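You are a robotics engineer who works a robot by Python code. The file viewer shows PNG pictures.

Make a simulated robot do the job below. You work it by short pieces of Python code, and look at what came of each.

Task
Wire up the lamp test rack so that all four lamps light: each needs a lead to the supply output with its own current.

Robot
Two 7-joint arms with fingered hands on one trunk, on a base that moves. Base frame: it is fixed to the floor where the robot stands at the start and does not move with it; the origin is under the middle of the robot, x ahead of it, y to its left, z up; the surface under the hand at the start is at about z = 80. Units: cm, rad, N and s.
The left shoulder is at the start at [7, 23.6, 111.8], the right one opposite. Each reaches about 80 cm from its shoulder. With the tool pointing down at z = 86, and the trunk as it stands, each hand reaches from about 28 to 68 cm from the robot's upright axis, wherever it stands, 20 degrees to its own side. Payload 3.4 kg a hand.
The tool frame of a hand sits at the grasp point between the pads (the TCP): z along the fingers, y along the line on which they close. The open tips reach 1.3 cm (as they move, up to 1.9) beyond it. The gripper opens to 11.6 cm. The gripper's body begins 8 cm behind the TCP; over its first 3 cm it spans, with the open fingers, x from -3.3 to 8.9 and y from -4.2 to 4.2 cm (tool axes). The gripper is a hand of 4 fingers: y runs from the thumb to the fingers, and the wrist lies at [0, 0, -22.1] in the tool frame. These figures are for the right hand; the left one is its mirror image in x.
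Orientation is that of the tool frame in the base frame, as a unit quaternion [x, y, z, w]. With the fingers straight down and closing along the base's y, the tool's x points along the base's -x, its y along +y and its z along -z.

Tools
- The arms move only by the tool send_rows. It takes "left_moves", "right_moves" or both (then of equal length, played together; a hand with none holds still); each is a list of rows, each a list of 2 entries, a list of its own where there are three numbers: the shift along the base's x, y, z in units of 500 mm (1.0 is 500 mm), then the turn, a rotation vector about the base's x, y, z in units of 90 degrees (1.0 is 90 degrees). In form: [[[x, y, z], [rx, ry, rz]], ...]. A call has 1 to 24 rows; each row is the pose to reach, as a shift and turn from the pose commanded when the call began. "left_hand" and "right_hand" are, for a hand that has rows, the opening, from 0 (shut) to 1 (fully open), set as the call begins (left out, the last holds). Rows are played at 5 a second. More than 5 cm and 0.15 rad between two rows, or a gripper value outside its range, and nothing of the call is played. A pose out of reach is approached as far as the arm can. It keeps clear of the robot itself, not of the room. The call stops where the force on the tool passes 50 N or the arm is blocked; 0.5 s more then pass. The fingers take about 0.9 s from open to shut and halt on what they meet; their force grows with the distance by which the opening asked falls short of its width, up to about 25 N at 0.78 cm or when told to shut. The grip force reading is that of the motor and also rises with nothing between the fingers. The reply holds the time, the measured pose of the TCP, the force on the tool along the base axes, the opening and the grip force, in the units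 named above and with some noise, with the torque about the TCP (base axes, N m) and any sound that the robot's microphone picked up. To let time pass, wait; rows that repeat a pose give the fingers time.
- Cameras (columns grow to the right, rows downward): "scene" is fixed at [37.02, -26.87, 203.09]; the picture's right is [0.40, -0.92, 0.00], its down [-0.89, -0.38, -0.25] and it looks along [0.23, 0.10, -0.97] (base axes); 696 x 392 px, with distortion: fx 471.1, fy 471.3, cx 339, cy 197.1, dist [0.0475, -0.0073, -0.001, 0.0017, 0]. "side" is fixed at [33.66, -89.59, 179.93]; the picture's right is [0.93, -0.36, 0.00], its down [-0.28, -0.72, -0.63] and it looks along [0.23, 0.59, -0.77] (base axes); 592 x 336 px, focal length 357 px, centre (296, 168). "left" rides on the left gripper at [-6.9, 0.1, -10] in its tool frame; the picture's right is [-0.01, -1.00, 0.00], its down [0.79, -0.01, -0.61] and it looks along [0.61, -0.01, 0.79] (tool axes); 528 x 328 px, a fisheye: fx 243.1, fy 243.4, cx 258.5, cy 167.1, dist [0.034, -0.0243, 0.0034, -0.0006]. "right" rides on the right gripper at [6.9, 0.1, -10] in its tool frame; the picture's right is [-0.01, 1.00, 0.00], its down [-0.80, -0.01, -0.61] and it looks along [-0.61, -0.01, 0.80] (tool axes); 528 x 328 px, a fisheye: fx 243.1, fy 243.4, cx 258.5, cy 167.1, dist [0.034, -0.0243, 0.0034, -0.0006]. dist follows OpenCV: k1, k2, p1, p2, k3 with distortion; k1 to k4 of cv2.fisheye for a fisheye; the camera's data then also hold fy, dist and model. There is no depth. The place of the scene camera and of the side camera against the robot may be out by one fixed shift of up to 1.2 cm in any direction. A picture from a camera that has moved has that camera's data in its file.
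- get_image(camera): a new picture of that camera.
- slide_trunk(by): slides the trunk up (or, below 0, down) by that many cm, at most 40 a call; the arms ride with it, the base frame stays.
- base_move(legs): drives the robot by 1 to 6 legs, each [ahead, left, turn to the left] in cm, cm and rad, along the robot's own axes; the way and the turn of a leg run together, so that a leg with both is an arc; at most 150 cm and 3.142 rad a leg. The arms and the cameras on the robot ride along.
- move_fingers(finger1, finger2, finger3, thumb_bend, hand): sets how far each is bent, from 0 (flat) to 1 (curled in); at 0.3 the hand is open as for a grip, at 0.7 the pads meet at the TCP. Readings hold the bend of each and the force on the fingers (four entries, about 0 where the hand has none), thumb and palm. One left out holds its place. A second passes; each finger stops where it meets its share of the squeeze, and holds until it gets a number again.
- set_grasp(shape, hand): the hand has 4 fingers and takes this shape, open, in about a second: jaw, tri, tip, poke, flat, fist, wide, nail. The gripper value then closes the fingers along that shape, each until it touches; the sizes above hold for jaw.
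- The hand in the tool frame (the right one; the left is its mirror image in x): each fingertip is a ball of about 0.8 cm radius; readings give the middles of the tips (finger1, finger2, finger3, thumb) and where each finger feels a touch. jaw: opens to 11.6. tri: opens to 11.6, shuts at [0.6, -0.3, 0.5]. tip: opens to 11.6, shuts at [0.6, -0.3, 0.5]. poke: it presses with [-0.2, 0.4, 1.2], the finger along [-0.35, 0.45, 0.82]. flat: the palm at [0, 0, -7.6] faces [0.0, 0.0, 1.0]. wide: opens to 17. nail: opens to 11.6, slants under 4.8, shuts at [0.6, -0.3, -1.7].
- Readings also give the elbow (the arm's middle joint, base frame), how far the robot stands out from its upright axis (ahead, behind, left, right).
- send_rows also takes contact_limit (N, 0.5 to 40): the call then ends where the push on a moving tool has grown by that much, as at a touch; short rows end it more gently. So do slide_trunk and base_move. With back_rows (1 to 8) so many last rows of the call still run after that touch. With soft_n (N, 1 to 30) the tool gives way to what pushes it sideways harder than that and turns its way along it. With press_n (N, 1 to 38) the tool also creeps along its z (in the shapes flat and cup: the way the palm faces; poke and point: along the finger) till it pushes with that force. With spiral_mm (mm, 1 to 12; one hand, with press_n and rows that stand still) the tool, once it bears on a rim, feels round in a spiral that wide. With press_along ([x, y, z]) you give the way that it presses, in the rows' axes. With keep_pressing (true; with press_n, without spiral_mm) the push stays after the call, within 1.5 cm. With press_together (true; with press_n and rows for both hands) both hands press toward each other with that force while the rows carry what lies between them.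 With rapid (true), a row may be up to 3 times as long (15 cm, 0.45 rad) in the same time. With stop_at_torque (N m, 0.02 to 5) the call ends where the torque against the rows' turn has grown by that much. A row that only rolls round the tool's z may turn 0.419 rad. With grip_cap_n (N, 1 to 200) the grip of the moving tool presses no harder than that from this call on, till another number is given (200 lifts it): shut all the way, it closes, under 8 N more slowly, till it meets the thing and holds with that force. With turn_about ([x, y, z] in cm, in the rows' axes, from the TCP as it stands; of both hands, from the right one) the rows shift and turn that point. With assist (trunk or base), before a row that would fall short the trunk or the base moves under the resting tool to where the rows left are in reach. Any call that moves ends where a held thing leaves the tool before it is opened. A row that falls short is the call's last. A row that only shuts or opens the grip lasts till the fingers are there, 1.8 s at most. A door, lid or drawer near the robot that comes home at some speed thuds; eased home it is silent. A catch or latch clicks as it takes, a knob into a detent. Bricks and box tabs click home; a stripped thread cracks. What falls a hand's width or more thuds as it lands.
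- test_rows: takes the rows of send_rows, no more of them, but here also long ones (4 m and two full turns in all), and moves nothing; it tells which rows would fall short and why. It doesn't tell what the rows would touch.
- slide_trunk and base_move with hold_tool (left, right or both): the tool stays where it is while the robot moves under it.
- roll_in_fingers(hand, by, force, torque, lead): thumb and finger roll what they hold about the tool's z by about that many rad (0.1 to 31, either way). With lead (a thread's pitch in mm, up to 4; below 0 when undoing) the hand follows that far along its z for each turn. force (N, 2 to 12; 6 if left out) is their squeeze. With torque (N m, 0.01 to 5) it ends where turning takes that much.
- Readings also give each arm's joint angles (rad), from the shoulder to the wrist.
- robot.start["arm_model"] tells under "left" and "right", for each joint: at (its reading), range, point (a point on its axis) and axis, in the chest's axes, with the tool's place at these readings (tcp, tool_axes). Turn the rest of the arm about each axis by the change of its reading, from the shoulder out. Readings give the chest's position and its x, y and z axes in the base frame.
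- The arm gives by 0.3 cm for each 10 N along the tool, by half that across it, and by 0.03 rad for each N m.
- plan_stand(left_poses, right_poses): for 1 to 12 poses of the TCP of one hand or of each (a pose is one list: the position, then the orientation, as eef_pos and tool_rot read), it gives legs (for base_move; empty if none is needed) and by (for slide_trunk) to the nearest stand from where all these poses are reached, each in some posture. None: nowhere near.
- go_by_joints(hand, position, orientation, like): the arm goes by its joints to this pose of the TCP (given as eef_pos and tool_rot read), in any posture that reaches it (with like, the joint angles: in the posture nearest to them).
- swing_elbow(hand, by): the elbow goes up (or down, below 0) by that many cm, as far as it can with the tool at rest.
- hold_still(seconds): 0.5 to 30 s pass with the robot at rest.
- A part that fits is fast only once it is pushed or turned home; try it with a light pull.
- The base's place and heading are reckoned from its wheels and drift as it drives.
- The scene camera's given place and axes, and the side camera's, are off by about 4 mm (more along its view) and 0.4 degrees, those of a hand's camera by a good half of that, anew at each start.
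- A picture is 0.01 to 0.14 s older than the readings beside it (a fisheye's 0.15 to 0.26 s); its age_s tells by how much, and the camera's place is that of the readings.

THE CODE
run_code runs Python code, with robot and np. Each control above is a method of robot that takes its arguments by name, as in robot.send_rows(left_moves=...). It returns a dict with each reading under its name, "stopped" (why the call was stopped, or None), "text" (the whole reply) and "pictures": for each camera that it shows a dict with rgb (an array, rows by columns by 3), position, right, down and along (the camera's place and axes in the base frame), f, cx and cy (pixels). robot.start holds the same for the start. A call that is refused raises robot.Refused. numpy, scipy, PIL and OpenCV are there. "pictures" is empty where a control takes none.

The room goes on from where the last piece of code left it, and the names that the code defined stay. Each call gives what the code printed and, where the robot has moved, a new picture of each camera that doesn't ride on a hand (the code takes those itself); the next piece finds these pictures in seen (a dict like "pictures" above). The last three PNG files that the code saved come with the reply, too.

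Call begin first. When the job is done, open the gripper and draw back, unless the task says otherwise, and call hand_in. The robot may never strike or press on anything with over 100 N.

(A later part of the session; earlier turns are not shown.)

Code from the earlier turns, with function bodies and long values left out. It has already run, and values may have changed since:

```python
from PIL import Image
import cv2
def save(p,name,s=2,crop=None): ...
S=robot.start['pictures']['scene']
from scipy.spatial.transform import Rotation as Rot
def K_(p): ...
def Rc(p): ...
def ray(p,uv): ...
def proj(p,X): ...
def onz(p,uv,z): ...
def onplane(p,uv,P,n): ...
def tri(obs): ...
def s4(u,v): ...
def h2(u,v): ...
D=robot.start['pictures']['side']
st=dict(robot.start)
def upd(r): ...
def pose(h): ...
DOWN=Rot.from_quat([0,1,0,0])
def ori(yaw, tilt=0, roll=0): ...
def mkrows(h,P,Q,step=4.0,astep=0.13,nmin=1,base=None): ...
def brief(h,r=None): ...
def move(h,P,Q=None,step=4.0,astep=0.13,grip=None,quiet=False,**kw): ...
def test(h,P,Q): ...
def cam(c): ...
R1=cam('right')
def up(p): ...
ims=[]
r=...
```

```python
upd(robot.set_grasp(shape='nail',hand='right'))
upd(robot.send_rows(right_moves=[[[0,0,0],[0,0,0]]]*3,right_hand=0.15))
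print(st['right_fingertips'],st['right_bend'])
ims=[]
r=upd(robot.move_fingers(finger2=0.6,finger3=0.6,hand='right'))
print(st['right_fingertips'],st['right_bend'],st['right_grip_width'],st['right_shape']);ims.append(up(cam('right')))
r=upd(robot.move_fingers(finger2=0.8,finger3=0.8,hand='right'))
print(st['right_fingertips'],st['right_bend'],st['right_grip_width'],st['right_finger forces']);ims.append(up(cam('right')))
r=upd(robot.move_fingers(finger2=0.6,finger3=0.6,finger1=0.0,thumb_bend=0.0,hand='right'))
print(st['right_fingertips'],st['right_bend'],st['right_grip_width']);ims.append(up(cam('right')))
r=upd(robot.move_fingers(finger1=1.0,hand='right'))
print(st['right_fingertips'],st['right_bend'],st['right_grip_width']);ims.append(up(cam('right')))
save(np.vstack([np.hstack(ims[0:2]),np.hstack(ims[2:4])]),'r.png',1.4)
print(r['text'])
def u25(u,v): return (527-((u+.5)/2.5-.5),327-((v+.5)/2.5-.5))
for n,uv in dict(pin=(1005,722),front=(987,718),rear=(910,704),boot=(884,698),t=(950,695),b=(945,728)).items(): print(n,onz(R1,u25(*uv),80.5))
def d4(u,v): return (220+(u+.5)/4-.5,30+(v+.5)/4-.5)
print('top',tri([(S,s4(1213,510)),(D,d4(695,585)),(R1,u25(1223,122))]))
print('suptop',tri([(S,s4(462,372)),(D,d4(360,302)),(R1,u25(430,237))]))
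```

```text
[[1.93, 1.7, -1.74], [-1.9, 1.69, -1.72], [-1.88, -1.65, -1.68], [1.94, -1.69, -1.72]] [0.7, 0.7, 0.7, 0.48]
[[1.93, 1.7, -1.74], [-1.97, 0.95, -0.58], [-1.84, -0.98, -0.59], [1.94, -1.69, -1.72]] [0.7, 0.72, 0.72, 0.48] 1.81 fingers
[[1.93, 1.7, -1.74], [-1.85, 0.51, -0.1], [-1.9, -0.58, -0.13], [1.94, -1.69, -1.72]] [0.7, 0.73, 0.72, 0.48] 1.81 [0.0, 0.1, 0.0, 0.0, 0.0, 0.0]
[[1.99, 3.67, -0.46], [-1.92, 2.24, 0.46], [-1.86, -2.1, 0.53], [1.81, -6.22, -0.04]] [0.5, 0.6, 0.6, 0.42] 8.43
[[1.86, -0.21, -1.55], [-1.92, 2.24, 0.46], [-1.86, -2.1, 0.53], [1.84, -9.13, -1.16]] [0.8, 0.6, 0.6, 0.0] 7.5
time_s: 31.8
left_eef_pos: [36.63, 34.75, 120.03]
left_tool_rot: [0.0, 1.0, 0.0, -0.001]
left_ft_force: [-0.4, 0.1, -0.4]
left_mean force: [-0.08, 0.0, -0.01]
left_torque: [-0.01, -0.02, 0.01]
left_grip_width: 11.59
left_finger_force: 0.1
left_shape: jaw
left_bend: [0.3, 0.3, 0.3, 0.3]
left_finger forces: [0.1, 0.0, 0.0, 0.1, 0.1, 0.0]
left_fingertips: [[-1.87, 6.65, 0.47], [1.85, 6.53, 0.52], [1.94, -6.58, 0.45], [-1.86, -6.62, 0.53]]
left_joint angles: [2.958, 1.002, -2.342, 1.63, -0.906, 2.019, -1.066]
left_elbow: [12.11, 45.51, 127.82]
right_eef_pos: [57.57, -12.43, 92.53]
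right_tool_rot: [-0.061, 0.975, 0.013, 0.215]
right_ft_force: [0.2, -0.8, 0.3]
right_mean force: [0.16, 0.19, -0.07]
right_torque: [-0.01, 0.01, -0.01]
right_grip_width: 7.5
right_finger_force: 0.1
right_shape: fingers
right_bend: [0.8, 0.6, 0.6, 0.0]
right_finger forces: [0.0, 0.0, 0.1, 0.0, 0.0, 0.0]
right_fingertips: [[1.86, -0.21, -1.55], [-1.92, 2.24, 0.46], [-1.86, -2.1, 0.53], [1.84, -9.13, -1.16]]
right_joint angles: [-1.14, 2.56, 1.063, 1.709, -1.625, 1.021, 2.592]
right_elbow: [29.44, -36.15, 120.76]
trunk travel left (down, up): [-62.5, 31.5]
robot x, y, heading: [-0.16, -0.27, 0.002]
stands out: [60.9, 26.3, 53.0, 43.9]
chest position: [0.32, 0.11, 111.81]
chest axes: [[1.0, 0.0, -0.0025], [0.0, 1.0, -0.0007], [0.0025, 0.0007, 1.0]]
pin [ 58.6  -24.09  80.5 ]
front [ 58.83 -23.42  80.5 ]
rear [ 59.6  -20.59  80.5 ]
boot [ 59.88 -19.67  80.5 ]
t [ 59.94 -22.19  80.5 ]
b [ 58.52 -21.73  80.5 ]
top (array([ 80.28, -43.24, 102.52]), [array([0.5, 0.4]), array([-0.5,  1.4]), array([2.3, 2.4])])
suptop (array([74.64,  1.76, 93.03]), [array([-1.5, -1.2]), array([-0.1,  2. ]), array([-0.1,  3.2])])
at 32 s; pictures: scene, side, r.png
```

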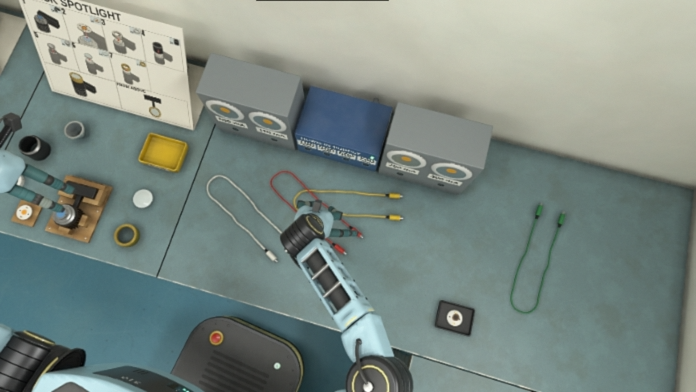

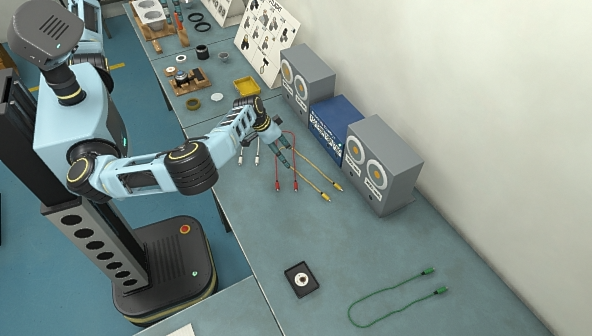

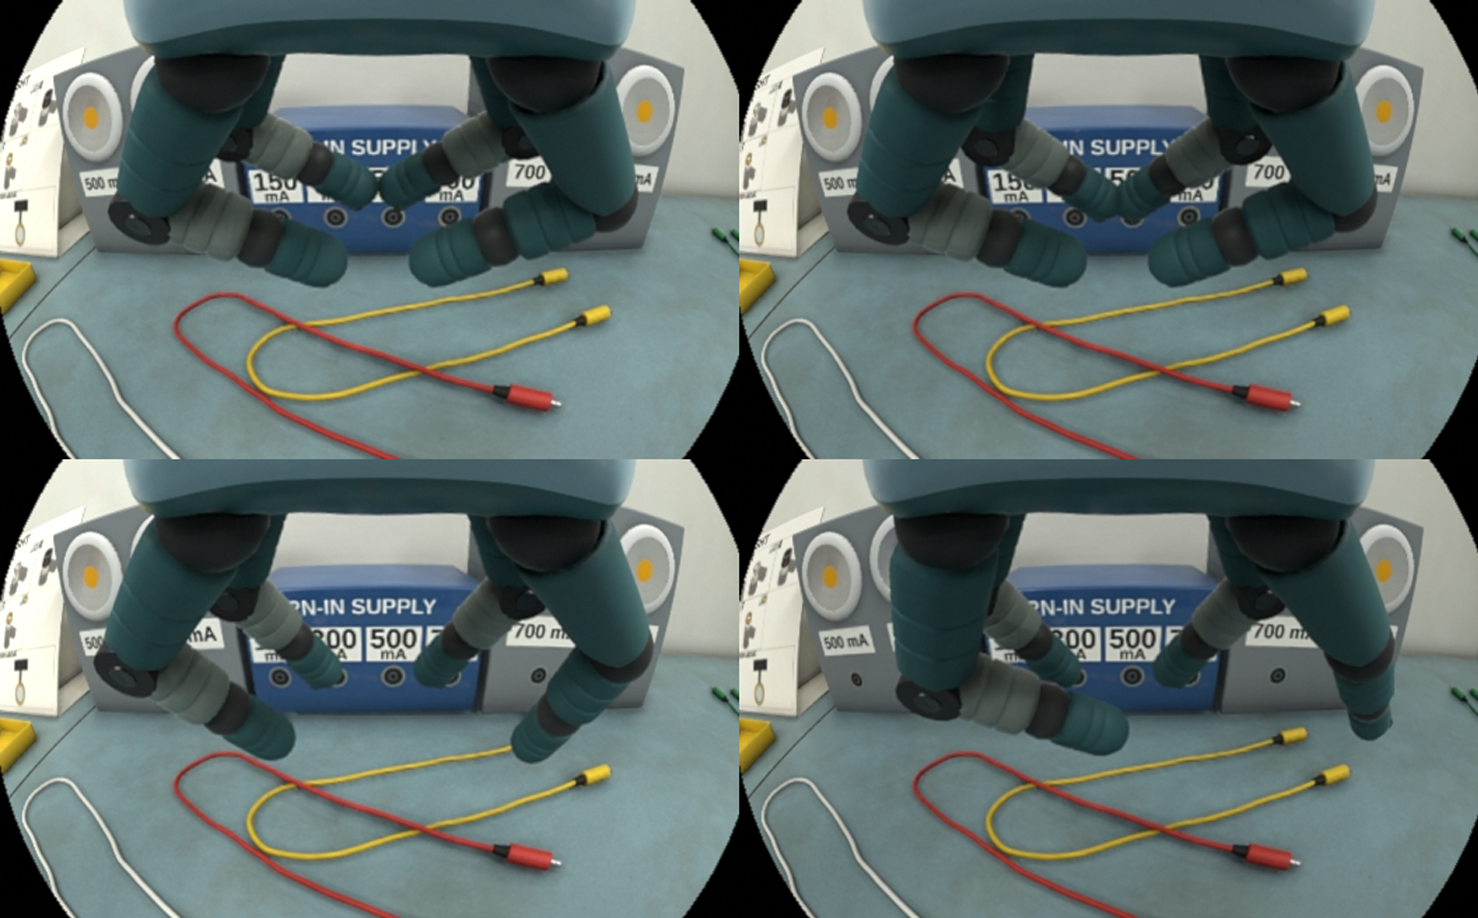

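```python
from scipy.optimize import least_squares
AM=robot.start['arm_model']
def fk(h,q,chest=None):
    m=AM[h]; Rm=np.eye(3); t=np.zeros(3); pts=[]
    for i in range(7):
        a=np.array(m['axis'][i],float);a/=np.linalg.norm(a);p=np.array(m['point'][i],float)
        pts.append(Rm@p+t)
        Ri=Rot.from_rotvec(a*(q[i]-m['at'][i])).as_matrix()
        t=Rm@(p-Ri@p)+t; Rm=Rm@Ri
    P=Rm@np.array(m['tcp'])+t; Q=Rm@np.array(m['tool_axes']).T
    if chest is None: c=np.array(st['chest position']);A=np.array(st['chest axes']).T
    else: c=np.array(chest[:3],float);A=Rot.from_euler('z',chest[3],degrees=True).as_matrix()
    return A@P+c,Rot.from_matrix(A@Q),[A@x+c for x in pts]
for h in('left','right'):
    P,Q,pts=fk(h,st[h+'_joint angles']);print(P,st[h+'_eef_pos'],Q.as_quat(),pts[3])
def ik(h,P,Q,q0,chest=None,w=0.02,qref=None):
    rg=np.array(AM[h]['range']);mid=rg.mean(1);half=(rg[:,1]-rg[:,0])/2
    def f(q):
        p,r,_=fk(h,q,chest)
        reg=w*((q-mid)/half)**3 if qref is None else w*(q-qref)
        return np.r_[(p-P),20*(r*Q.inv()).as_rotvec(),reg]
    s=least_squares(f,np.clip(q0,rg[:,0]+1e-3,rg[:,1]-1e-3),bounds=(rg[:,0],rg[:,1]),max_nfev=60)
    return s.x,np.linalg.norm(s.fun[:6]),np.min(np.minimum(s.x-rg[:,0],rg[:,1]-s.x))
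def oriL(yaw,tilt=0,roll=0): return ori(yaw,tilt,roll)*Rot.from_euler('z',180,degrees=True)
rng=np.random.default_rng(0)
def sols(h,P,Q,chest,n=10):
    rg=np.array(AM[h]['range']);out=[]
    for i in range(n):
        q,e,m=ik(h,np.array(P,float),Q,rng.uniform(rg[:,0],rg[:,1]),chest,w=0.3)
        if e<0.1 and not any(np.abs(q-o).max()<0.3 for o in out):
            out.append(q);print('  ',q,'m',round(m,2),'elbow',fk(h,q,chest)[2][3])
ch=(12,-10,112,0)
for nm,P,Q in [('ins',[72,0,84],oriL(7.6,20)),('pick',[50,-6,81],oriL(-108,20))]:
    print('left',nm);sols('left',P,Q,ch)
for nm,P,Q in [('ins',[74,-20,84],ori(7.6,20)),('pick',[55,-20,81],ori(-108,20))]:
    print('right',nm);sols('right',P,Q,ch)
S=seen['scene']
def plen(pts): 
    X=np.array([onz(S,s4(*u),80.2) for u in pts]);return np.linalg.norm(np.diff(X,axis=0),axis=1).sum()
print('red',plen([(683,748),(600,680),(520,602),(460,545),(420,524),(380,540),(364,575),(400,625),(480,697),(615,817)]))
print('yel',plen([(828,622),(690,609),(520,603),(475,615),(457,650),(475,685),(520,702),(640,700),(830,709)]))
X=np.array([onz(S,u,80.2) for u in [(537,218),(530,238),(519,265),(511,297),(514,308),(524,313),(534,307),(542,280),(550,250),(559,226)]]);print('green',np.linalg.norm(np.diff(X,axis=0),axis=1).sum(),X)
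X=np.array([onz(S,u,80.2) for u in [(283,234),(257,209),(238,186),(220,176),(210,179),(207,192),(222,208),(237,222),(266,251)]]);print('white',np.linalg.norm(np.diff(X,axis=0),axis=1).sum())
```

```text
[ 36.39  34.94 120.22] [36.63, 34.75, 120.03] [-0.  1. -0.  0.] [ 12.02  45.83 127.55]
[ 57.36 -12.23  92.81] [57.57, -12.43, 92.53] [-0.06  0.97  0.01  0.22] [ 29.64 -36.28 120.74]
left ins
   [ 1.59  0.39 -1.83  1.35 -1.83  1.19  2.76] m 0.24 elbow [ 45.12  21.49 111.74]
   [ 1.38  0.41 -1.53  1.35 -2.05  1.35  2.7 ] m 0.3 elbow [ 44.55  21.93 107.22]
   [ 1.4   0.41 -1.55  1.35  1.11 -1.34 -0.44] m 0.67 elbow [ 44.61  21.95 107.56]
left pick
   [ 1.28  0.7  -1.58  1.95 -1.63  1.2   0.9 ] m 0.57 elbow [ 40.59  29.09 105.44]
   [ 1.22  0.7  -1.51  1.95  1.48 -1.24 -2.25] m 0.57 elbow [ 40.23  29.07 104.29]
right ins
   [ 0.72 -0.34  0.02  1.27  2.86  1.65  1.53] m 0.0 elbow [ 37.97 -24.39  94.61]
   [ 1.42  0.42 -1.58  1.27 -1.92  1.21  2.35] m 0.65 elbow [ 44.62 -41.95 108.24]
right pick
   [ 1.59  0.31 -1.91  1.57  1.6  -1.58  1.57] m 0.42 elbow [ 45.65 -39.14 111.76]
red 53.31550534091306
yel 53.34418126358585
green 53.15655975504699 [[ 82.11 -64.32  80.2 ]
 [ 76.26 -64.26  80.2 ]
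 [ 68.4  -63.81  80.2 ]
 [ 59.88 -64.42  80.2 ]
 [ 57.59 -65.93  80.2 ]
 [ 57.42 -68.57  80.2 ]
 [ 59.83 -70.4   80.2 ]
 [ 67.07 -70.26  80.2 ]
 [ 75.28 -69.88  80.2 ]
 [ 82.3  -70.16  80.2 ]]
white 53.50145748864363
at 32 s; pictures: none, as the robot has not moved
```

```python
upd(robot.set_grasp(shape='jaw',hand='right'))
move('right',[46,-26,108],ori(0,20))
def pathchk(h,P,Q,q0):
    q,e,m=ik(h,np.array(P,float),Q,np.array(q0,float),w=0.3);qa=np.array(st[h+'_joint angles'])
    print('goal',q,e,m)
    for t in np.linspace(0,1,7):
        p,r,pts=fk(h,qa+(q-qa)*t);print('  tcp',p,'wrist',pts[5],'elbow',pts[3])
    return q
qR=pathchk('right',[48,-32,105],ori(-20,20),[1.42,0.42,-1.58,1.7,1.22,-1.21,-0.3])
qL=pathchk('left',[46,22,108],oriL(-60,20),[1.3,0.6,-1.55,1.8,1.3,-1.3,-1.5])
qL2=pathchk('left',[46,22,108],oriL(-60,20),[1.3,0.6,-1.55,1.8,-1.7,1.3,1.5])
```

```text
right p [ 46.27 -26.01 107.79] z [ 0.34  0.   -0.94] y [-0.  1.  0.] F [0.0, -0.4, 0.7] w 11.58 ff 0.1 stop None t 34.6
goal [ 1.99  1.21 -1.61  1.95  1.53 -1.68 -0.5 ] 0.002687771599479757 0.32492720381452256
  tcp [ 45.98 -25.88 108.08] wrist [ 38.29 -25.99 128.84] elbow [ 16.69 -46.67 122.91]
  tcp [ 47.3  -20.7  114.96] wrist [ 36.64 -33.67 129.39] elbow [ 11.27 -48.73 121.72]
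  tcp [ 50.86 -23.81 127.83] wrist [ 35.2  -39.46 127.85] elbow [  8.36 -50.16 118.12]
  tcp [ 55.23 -34.98 133.14] wrist [ 35.59 -41.53 125.28] elbow [  8.73 -50.75 114.18]
  tcp [ 59.76 -40.81 125.15] wrist [ 37.71 -39.54 123.71] elbow [ 11.76 -50.49 112.03]
  tcp [ 58.65 -36.29 112.41] wrist [ 39.92 -34.71 124.11] elbow [ 15.69 -49.48 112.95]
  tcp [ 48. -32. 105.] wrist [ 40.88 -29.41 125.8 ] elbow [ 18.36 -47.95 116.93]
goal [ 1.92  1.1  -1.45  1.85  1.93 -1.6  -1.79] 0.002409509878926271 0.4099285168743281
  tcp [ 36.38  34.89 120.24] wrist [ 36.38  34.89 142.38] elbow [ 12.    45.75 127.65]
  tcp [ 41.21  17.91 123.92] wrist [ 38.34  32.85 140.01] elbow [ 14.3   45.88 126.53]
  tcp [ 44.92   9.75 135.8 ] wrist [ 39.82  31.21 137.61] elbow [ 16.32  46.05 125.07]
  tcp [ 53.24  13.3  142.96] wrist [ 40.88  29.98 135.26] elbow [ 18.02  46.24 123.34]
  tcp [ 61.62  20.13 135.83] wrist [ 41.59  29.14 133.  ] elbow [ 19.35  46.45 121.4 ]
  tcp [ 59.96  22.39 119.49] wrist [ 42.02  28.68 130.84] elbow [ 20.3   46.7  119.32]
  tcp [ 46.  22. 108.] wrist [ 42.21  28.56 128.8 ] elbow [ 20.87  46.96 117.17]
goal [ 2.    1.11 -1.54  1.85 -1.18  1.57  1.34] 0.0019494544556600637 0.4405522373249595
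  tcp [ 36.38  34.89 120.24] wrist [ 36.38  34.89 142.38] elbow [ 12.    45.75 127.65]
  tcp [ 38.84  32.64 117.9 ] wrist [ 38.27  33.03 140.03] elbow [ 14.13  45.9  126.58]
  tcp [ 40.9   30.35 115.57] wrist [ 39.73  31.5  137.65] elbow [ 16.01  46.08 125.23]
  tcp [ 42.59  28.07 113.36] wrist [ 40.79  30.3  135.31] elbow [ 17.61  46.28 123.63]
  tcp [ 43.96  25.88 111.32] wrist [ 41.53  29.42 133.04] elbow [ 18.89  46.5  121.86]
  tcp [ 45.08  23.83 109.53] wrist [ 41.99  28.85 130.87] elbow [ 19.85  46.74 119.96]
  tcp [ 46.  22. 108.] wrist [ 42.22  28.56 128.8 ] elbow [ 20.47  46.99 118.  ]
at 35 s; pictures: scene, side
```

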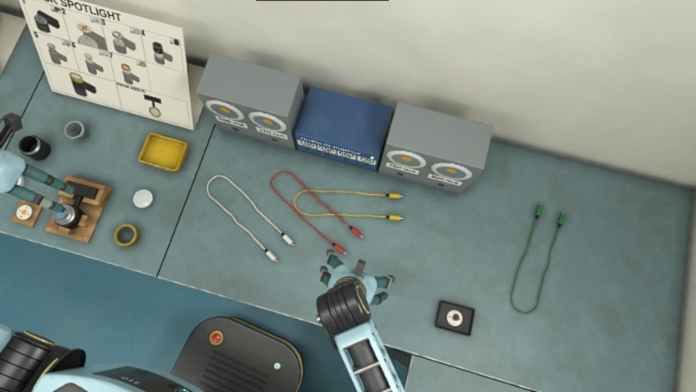

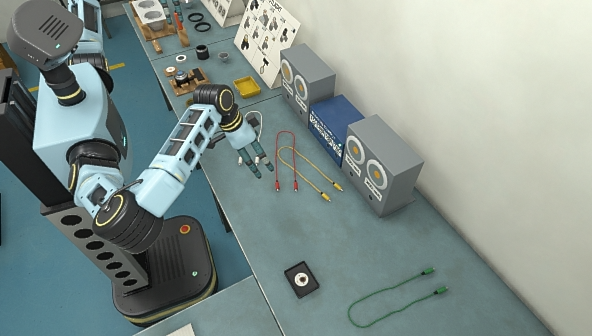

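```python
def gbj(h,P,Q,like):
    r=upd(robot.go_by_joints(hand=h,position=list(map(float,P)),orientation=list(Q.as_quat()),like=list(map(float,like))));brief(h);print(st[h+'_joint angles'],st[h+'_elbow']);return r
gbj('left',[46,22,108],oriL(-60,20),qL)
gbj('right',[48,-32,105],ori(-20,20),qR)
Lp=cam('left');save(up(Lp),'l.png',2)
D=cam('side');save(D,'d.png',4,(120,40,380,260))
```

```text
left p [ 45.9   21.87 107.98] z [ 0.17 -0.3  -0.94] y [-0.87 -0.5   0.  ] F [-0.4, 0.0, -0.1] w 11.6 ff 0.0 stop None t 38.4
[1.878, 1.114, -1.4, 1.861, 1.925, -1.613, -1.791] [20.68, 47.01, 116.62]
right p [ 48.04 -32.13 105.02] z [ 0.32 -0.11 -0.94] y [0.34 0.94 0.  ] F [0.1, -0.3, -0.8] w 11.58 ff 0.1 stop None t 43.0
[2.058, 1.206, -1.667, 1.96, 1.555, -1.674, -0.497] [18.52, -48.4, 117.04]
at 43 s; pictures: scene, side, l.png, d.png
```

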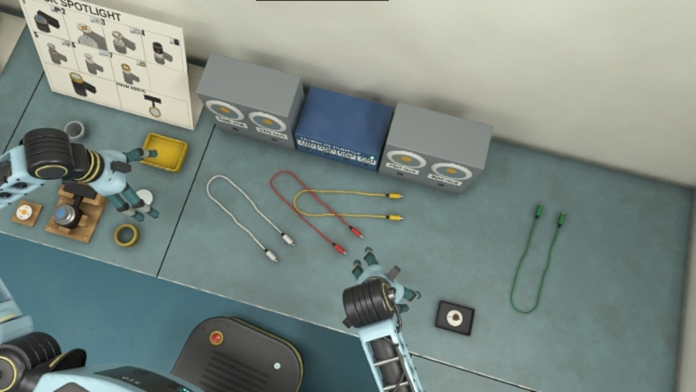

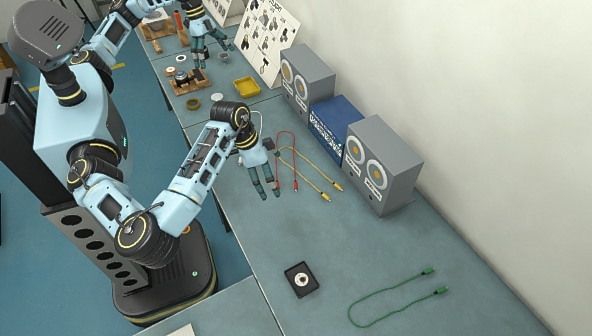

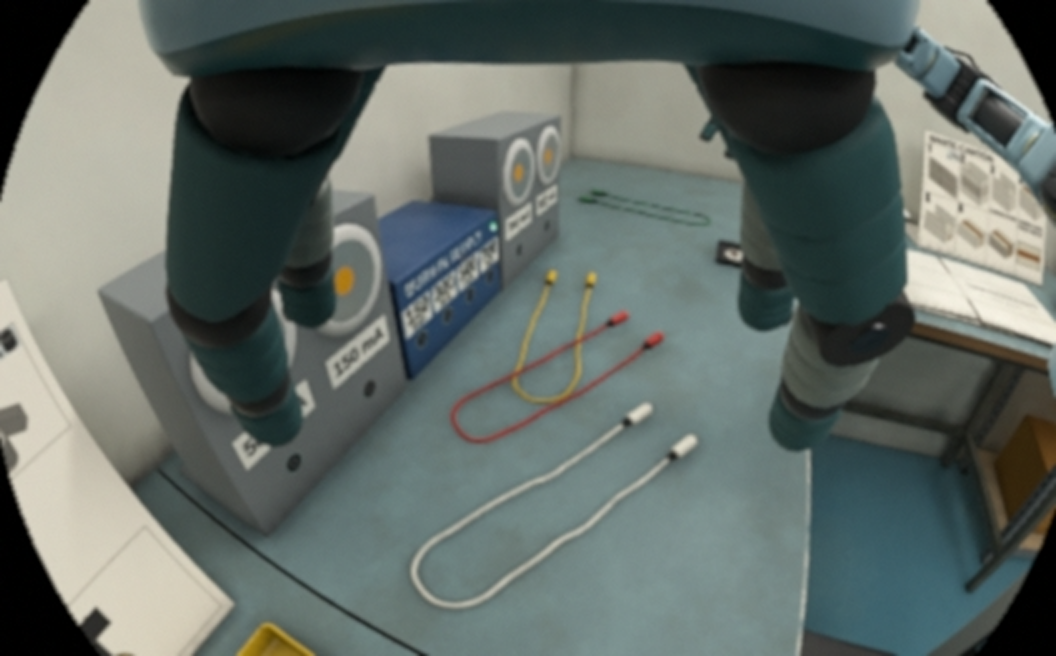

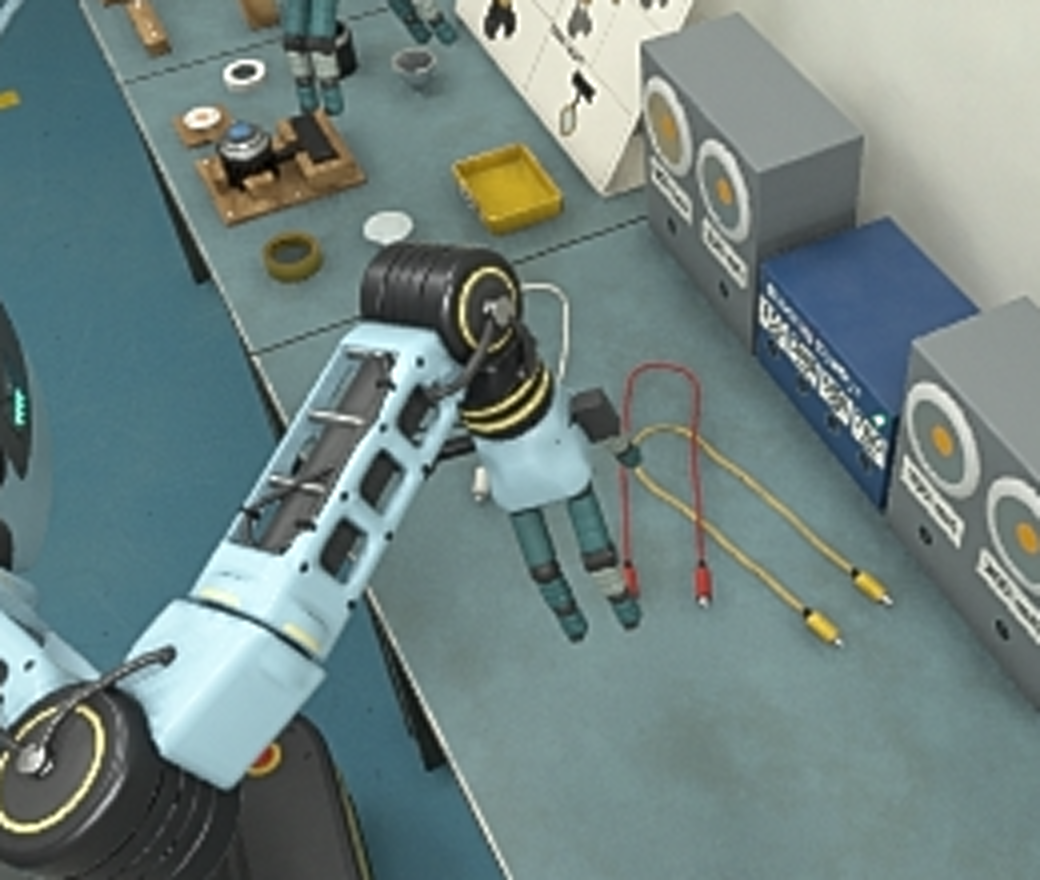

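```python
S=cam('scene')
def totool(h,X):
    p,q=pose(h);return q.inv().apply(np.array(X)-p)
def tobase(h,x):
    p,q=pose(h);return q.apply(np.array(x,float))+p
im=cv2.resize(S['rgb'][230:340,330:440].copy(),None,fx=6,fy=6,interpolation=cv2.INTER_CUBIC)
im2=cv2.resize(D['rgb'][100:210,210:320].copy(),None,fx=6,fy=6,interpolation=cv2.INTER_CUBIC)
for x in(-3.3,-5,-7):
  for z in (-8,-12,-16):
    u=proj(S,tobase('right',[x,0,z]));cv2.circle(im,(int((u[0]-330+.5)*6),int((u[1]-230+.5)*6)),3,(255,0,0),-1)
    u=proj(D,tobase('right',[x,0,z]));cv2.circle(im2,(int((u[0]-210+.5)*6),int((u[1]-100+.5)*6)),3,(255,0,0),-1)
im3=cv2.resize(S['rgb'][120:230,50:160].copy(),None,fx=6,fy=6,interpolation=cv2.INTER_CUBIC)
Image.fromarray(np.hstack([im,im2,im3])).save('s.png')
```

```text
at 43 s; pictures: s.png
```

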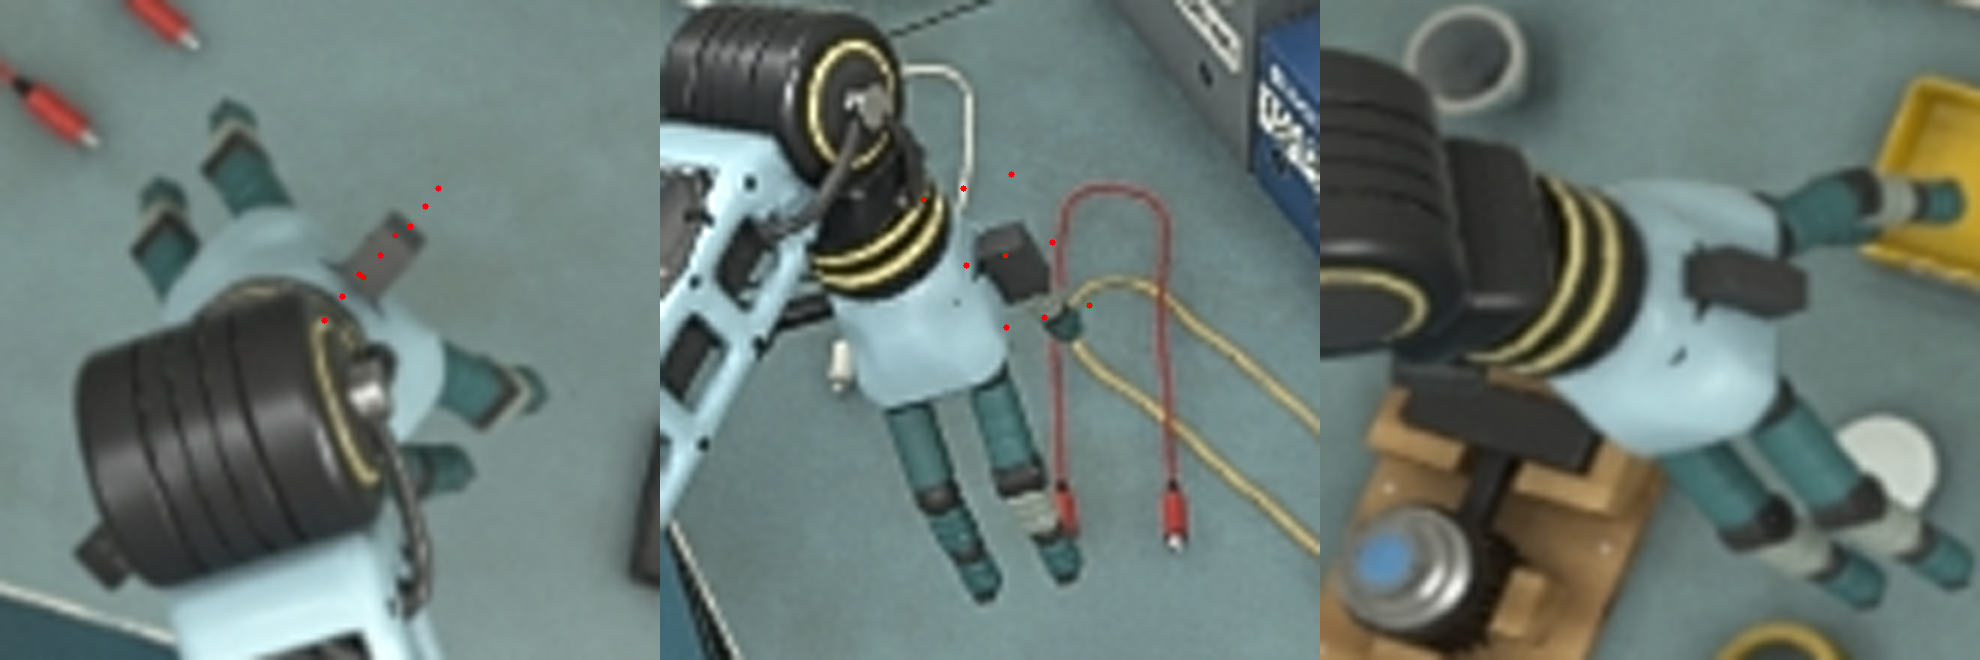

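```python
r=upd(robot.base_move(legs=[[12,-5,0]]));print(r['stopped'],st['robot x, y, heading'],st['chest position']);brief('left');brief('right')
```

```text
None [12.06, -4.55, -0.0] [12.13, -4.87, 111.56]
left p [ 57.73  17.15 108.13] z [ 0.17 -0.29 -0.94] y [-0.87 -0.5  -0.  ] F [-0.4, 0.3, 0.3] w 11.6 ff 0.0 stop None t 45.0
right p [ 59.87 -36.77 105.07] z [ 0.32 -0.12 -0.94] y [0.34 0.94 0.  ] F [-0.3, 0.4, -0.4] w 11.58 ff 0.1 stop None t 45.0
at 45 s; pictures: scene, side
```

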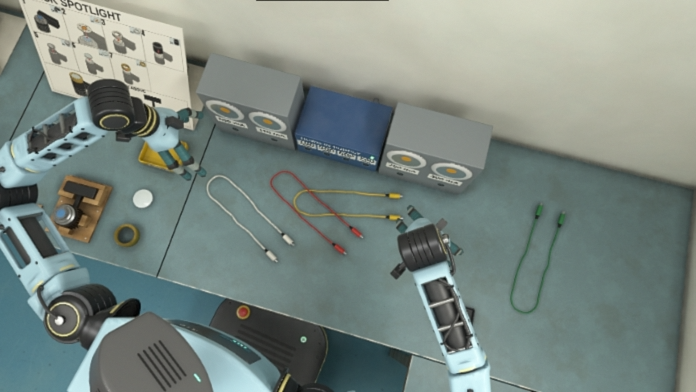

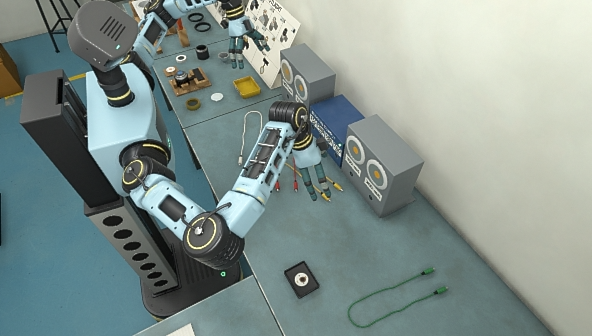

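```python
move('right',[52,-42,105],ori(-20,20))
move('left',[56,14,100],oriL(7.6,24))
VL=[]
def snap(h):
    upd(robot.hold_still(seconds=0.5));p=cam(h);p['tcp']=pose(h);p['hand']=h;return p
for P in ([60,14,90],[65,12,86],[66.5,3,86],[62,-3,92],[67.5,-7,86]):
    move('left',P,oriL(7.6,24));VL.append(snap('left'))
print(st['left_joint angles'],st['left_elbow'])
ims=[up(p) for p in VL]+[np.zeros_like(up(VL[0]))]
save(np.vstack([np.hstack(ims[0:2]),np.hstack(ims[2:4]),np.hstack(ims[4:6])]),'l.png',1.4)
```

```text
right p [ 52.3  -42.13 105.02] z [ 0.32 -0.12 -0.94] y [0.34 0.94 0.  ] F [0.2, -0.4, -1.6] w 11.58 ff 0.0 stop None t 46.3
left p [55.89 13.97 99.94] z [ 0.4   0.05 -0.91] y [ 0.13 -0.99 -0.  ] F [-0.1, 0.2, -0.6] w 11.6 ff 0.0 stop None t 48.9
left p [59.89 14.   90.31] z [ 0.4   0.05 -0.91] y [ 0.13 -0.99 -0.  ] F [-0.6, 0.1, 0.2] w 11.6 ff 0.1 stop None t 50.2
left p [65.03 12.17 85.91] z [ 0.4   0.06 -0.91] y [ 0.13 -0.99 -0.  ] F [0.3, -1.0, 0.0] w 11.6 ff 0.1 stop None t 51.8
left p [66.56  2.88 85.97] z [ 0.4   0.05 -0.91] y [ 0.14 -0.99  0.  ] F [-0.9, -0.4, 0.1] w 11.6 ff 0.1 stop None t 53.6
left p [61.84 -3.01 91.82] z [ 0.4   0.05 -0.91] y [ 0.13 -0.99  0.  ] F [-0.1, -0.7, -0.3] w 11.6 ff 0.0 stop None t 55.3
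left p [67.62 -6.85 85.97] z [ 0.4   0.06 -0.91] y [ 0.14 -0.99 -0.  ] F [0.3, -0.4, -0.1] w 11.6 ff 0.1 stop None t 57.2
[1.515, 0.134, -1.682, 1.381, 1.115, -1.381, -0.119] [46.42, 19.33, 110.36]
at 58 s; pictures: scene, side, l.png
```

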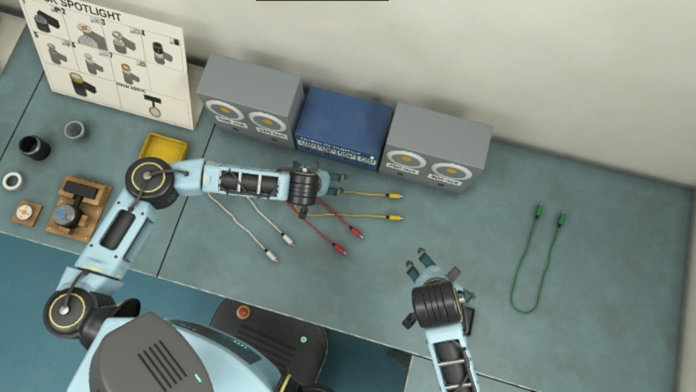

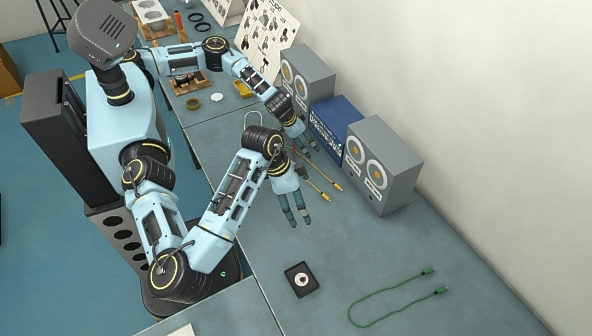

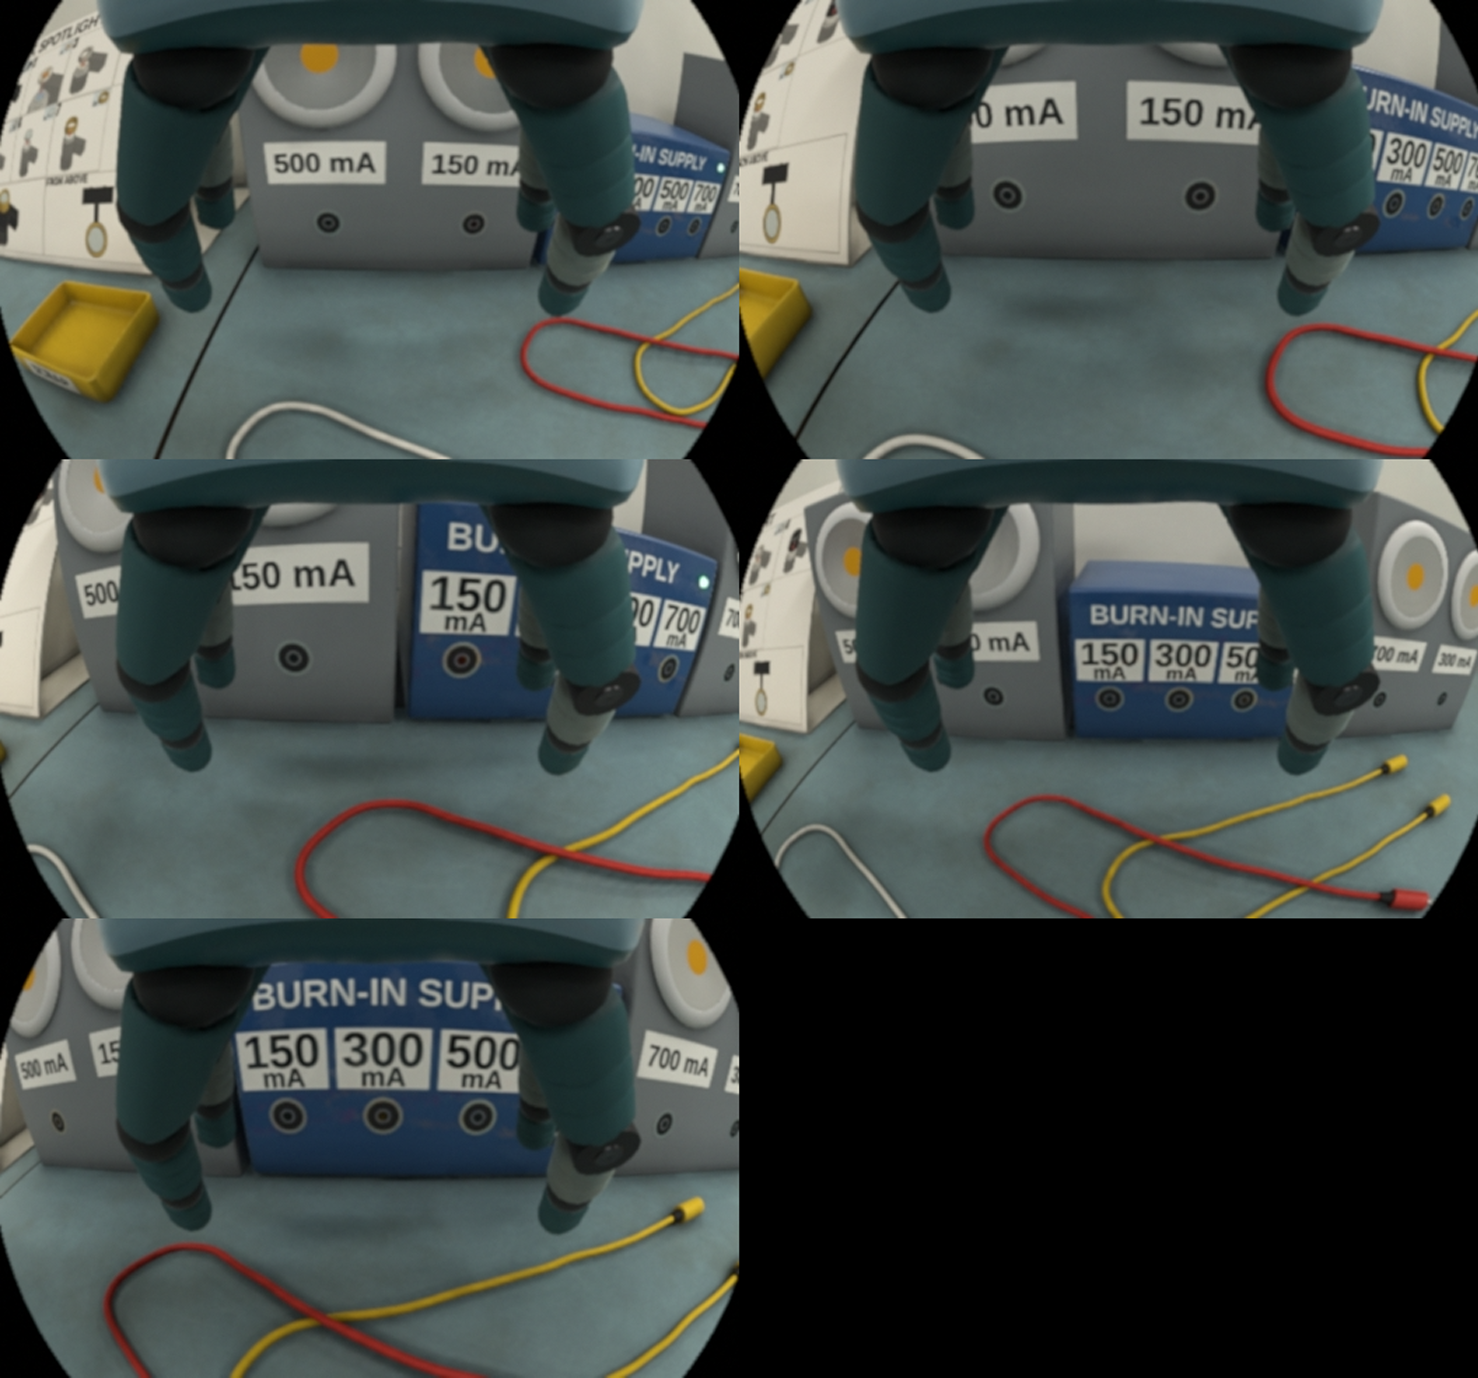

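```python
from scipy.optimize import minimize
from scipy.ndimage import map_coordinates, gaussian_filter
YAW=7.6
N=np.array([np.cos(np.radians(YAW)),np.sin(np.radians(YAW)),0]);T=np.array([-N[1],N[0],0]);Z=np.array([0,0,1.])
def rect(p,O,a,b,ha,hb,res=40):
    # image x along a, image y along b, centre O
    xs=(np.arange(int(2*ha*res))+.5)/res-ha;ys=(np.arange(int(2*hb*res))+.5)/res-hb
    X=np.array(O)+xs[None,:,None]*a+ys[:,None,None]*b
    uv=proj(p,X.reshape(-1,3)).reshape(len(ys),len(xs),2).astype(np.float32)
    return cv2.remap(np.ascontiguousarray(p['rgb']),uv[...,0],uv[...,1],cv2.INTER_CUBIC)
def sockfit(p,X0,rad=1.15,search=0.7):
    g=gaussian_filter(p['rgb'].astype(float)[...,0],0.5)
    rs=np.linspace(0.1,rad,14);th=np.linspace(0,2*np.pi,36,endpoint=False)
    off=rs[:,None,None]*(np.cos(th)[None,:,None]*T+np.sin(th)[None,:,None]*Z)
    def cost(d):
        uv=proj(p,(X0+d[0]*T+d[1]*Z+off).reshape(-1,3))
        v=map_coordinates(g,[uv[:,1],uv[:,0]],order=1).reshape(14,36)
        return v.var(1).mean()/(v.var()+1e-6)
    gr=[(a,b) for a in np.arange(-search,search+.01,.1) for b in np.arange(-search,search+.01,.1)]
    d0=min(gr,key=cost)
    s=minimize(cost,d0,method='Nelder-Mead',options=dict(xatol=.002,initial_simplex=np.array(d0)+np.array([[0,0],[.05,0],[0,.05]])))
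    X=X0+s.x[0]*T+s.x[1]*Z
    return X,proj(p,X),s.fun
def u14(u,v,col=0,row=0): return (527-((u+.5)/1.4-.5-528*col),327-((v+.5)/1.4-.5-328*row))
X,e=tri([(VL[0],u14(473,223)),(VL[1],u14(1199,196,1)),(VL[2],u14(293,657,0,1)),(VL[3],u14(993,696,1,1))]);print(X,e)
L150=X
guess=dict(L500=X+11*T,L150=X,S150=X-9.5*T,S300=X-14.6*T,S500=X-19.7*T,S700=X-24.8*T,L700=X-34.3*T,L300=X-45.3*T)
OB={}
for k,g in guess.items():
    obs=[]
    for i,p in enumerate(VL):
        Xs,uv,c=sockfit(p,g)
        if c<0.3: obs.append((p,uv))
        print(k,i,Xs,round(c,2),end=' | ')
    print();OB[k]=obs
    if len(obs)>1: print('   ==>',*tri(obs))
ims=[rect(VL[4],guess['S300'],-T,-Z,8,2,60),rect(VL[1],guess['L150']+5.5*T,-T,-Z,8,2,60)]
Image.fromarray(np.vstack(ims)).save('l.png')
```

```text
[72.71  8.52 84.51] [array([0.1, 0.3]), array([-0.4, -1.2]), array([0.5, 0.1]), array([-0.1,  0.5])]
L500 0 [71.24 19.5  84.44] 0.02 | L500 1 [71.24 19.51 84.65] 0.02 | L500 2 [71.12 20.38 85.34] 0.88 | L500 3 [71.22 19.63 85.  ] 0.6 | L500 4 [71.24 19.54 84.69] 0.05 | 
   ==> [71.15 19.46 84.64] [array([-0. ,  1.3]), array([-0.1, -0.6]), array([ 0.1, -0.8])]
L150 0 [72.71  8.48 84.4 ] 0.01 | L150 1 [72.71  8.51 84.62] 0.01 | L150 2 [72.71  8.47 84.46] 0.01 | L150 3 [72.7   8.56 84.44] 0.03 | L150 4 [72.8   7.81 84.79] 0.76 | 
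   ==> [72.64  8.49 84.51] [array([-0.1,  0.7]), array([-0.1, -1.6]), array([0.6, 0.3]), array([-0.2,  0.3])]
S150 0 [74.03 -1.38 83.98] 0.33 | S150 1 [73.8   0.3  85.01] 0.77 | S150 2 [73.97 -0.94 84.43] 0.04 | S150 3 [73.95 -0.83 84.39] 0.03 | S150 4 [73.94 -0.75 84.68] 0.01 | 
   ==> [73.56 -0.89 84.7 ] [array([-0.3,  1. ]), array([0. , 0.6]), array([ 0.2, -1.8])]
S300 0 [74.57 -5.45 84.06] 0.2 | S300 1 [74.7  -6.42 84.58] 0.05 | S300 2 [74.58 -5.49 83.51] 0.4 | S300 3 [74.68 -6.24 84.35] 0.06 | S300 4 [74.66 -6.15 84.67] 0.04 | 
   ==> [74.84 -6.12 84.33] [array([-3.8,  2.5]), array([ 3.5, -1.4]), array([1.1, 0.6]), array([ 0.2, -3.1])]
S500 0 [ 75.44 -11.97  84.32] 0.1 | S500 1 [ 75.43 -11.89  84.54] 0.17 | S500 2 [ 75.53 -12.63  83.49] 0.7 | S500 3 [ 75.4  -11.67  84.32] 0.09 | S500 4 [ 75.39 -11.57  84.66] 0.02 | 
   ==> [ 75.02 -11.51  84.65] [array([-0. ,  0.9]), array([-0.3, -0.5]), array([0.2, 0.8]), array([ 0.1, -2. ])]
S700 0 [ 76.03 -16.41  84.44] 0.49 | S700 1 [ 76.03 -16.38  84.15] 0.6 | S700 2 [ 76.02 -16.31  84.74] 0.41 | S700 3 [ 76.04 -16.49  84.02] 0.67 | S700 4 [ 76.1  -16.93  83.62] 0.29 | 
L700 0 [ 77.14 -24.72  85.02] 0.81 | L700 1 [ 77.34 -26.18  83.81] 0.0 | L700 2 [ 77.17 -24.9   85.53] 0.69 | L700 3 [ 77.4  -26.62  84.22] 0.04 | L700 4 [ 77.38 -26.48  84.63] 0.03 | 
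   ==> [ 78.08 -27.21  83.91] [array([-0.3,  2.4]), array([-0.2,  0.4]), array([ 0.6, -3.8])]
L300 0 [ 78.79 -37.08  83.81] 0.0 | L300 1 [ 78.79 -37.08  83.81] 0.0 | L300 2 [ 78.79 -37.08  83.81] 0.0 | L300 3 [ 78.57 -35.43  84.25] 0.74 | L300 4 [ 78.82 -37.31  84.17] 0.71 | 
   ==> [ 78.79 -37.08  83.81] [array([-0.,  0.]), array([ 0., -0.]), array([-0., -0.])]
at 58 s; pictures: l.png
```

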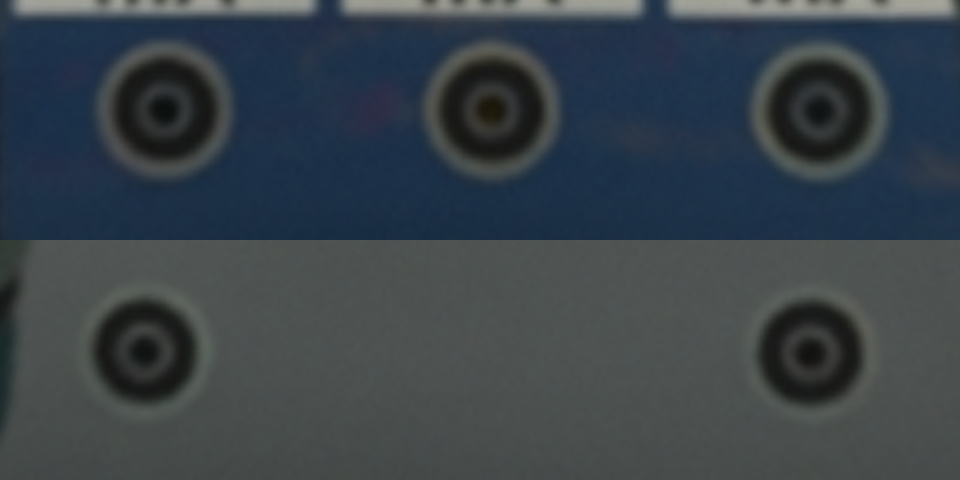

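```python
SOCK=dict(L500=np.array([71.15,19.5,84.55]),L150=np.array([72.62,8.5,84.55]),S150=np.array([73.85,-0.85,84.55]),S300=np.array([74.55,-6.2,84.55]),S500=np.array([75.25,-11.55,84.55]))
TILT=24
def O(h,yaw,tilt=None,roll=0):
    tilt=TILT if tilt is None else tilt
    return oriL(yaw,tilt,roll) if h=='left' else ori(yaw,tilt,roll)
def PIN(h): return np.array([1.9 if h=='left' else -1.9,0,0.5])
def pinch(h): return tobase(h,PIN(h))
def mp(h,X,Q,**kw): return move(h,np.array(X,float)-Q.apply(PIN(h)),Q,**kw)
def prep(h):
    upd(robot.set_grasp(shape='nail',hand=h))
    upd(robot.send_rows(**{h+'_moves':[[[0,0,0],[0,0,0]]]*4,h+'_hand':0.25}))
    for i in range(3): upd(robot.move_fingers(finger2=0.6,finger3=0.6,hand=h))
    print(st[h+'_fingertips'],st[h+'_bend'])
move('left',[58,-3,94],oriL(7.6,24))
prep('left')
ps=[]
for i in range(6):
    p=snap('left');ps.append(np.r_[st['left_eef_pos'],p['position'],Rot.from_matrix(Rc(p)).as_rotvec()*57.3])
print(np.array(ps))
mp('left',[52,-2,90],O('left',-108))
A=snap('left');save(up(A),'l.png',2.5);print(st['left_joint angles'],st['left_fingertips'])
```

```text
left p [57.89 -3.07 94.13] z [ 0.4   0.05 -0.91] y [ 0.13 -0.99  0.01] F [-0.5, -0.8, -0.4] w 11.6 ff 0.0 stop None t 59.3
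[[-1.91, 2.18, -1.72], [1.91, 2.27, 0.4], [1.91, -2.18, 0.36], [-1.92, -2.23, -1.74]] [0.64, 0.61, 0.61, 0.48]
[[ 57.9   -3.08  94.12  47.53  -4.44 100.49  84.08  97.09  57.13]
 [ 57.9   -3.08  94.12  47.53  -4.44 100.49  84.08  97.09  57.13]
 [ 57.9   -3.08  94.12  47.53  -4.44 100.49  84.08  97.09  57.13]
 [ 57.9   -3.08  94.12  47.53  -4.44 100.49  84.08  97.09  57.13]
 [ 57.9   -3.08  94.12  47.53  -4.44 100.49  84.08  97.09  57.13]
 [ 57.9   -3.08  94.12  47.53  -4.44 100.49  84.08  97.09  57.13]]
left p [52.81 -0.15 89.82] z [-0.13 -0.39 -0.91] y [-0.95  0.31  0.  ] F [-0.1, 0.3, -0.1] w 2.94 ff 0.1 stop None t 72.8
[1.492, 0.744, -1.546, 1.913, 1.796, -1.253, -2.337] [[-1.91, 2.18, -1.72], [1.91, 2.27, 0.4], [1.91, -2.18, 0.36], [-1.92, -2.23, -1.74]]
at 73 s; pictures: scene, side, l.png
```

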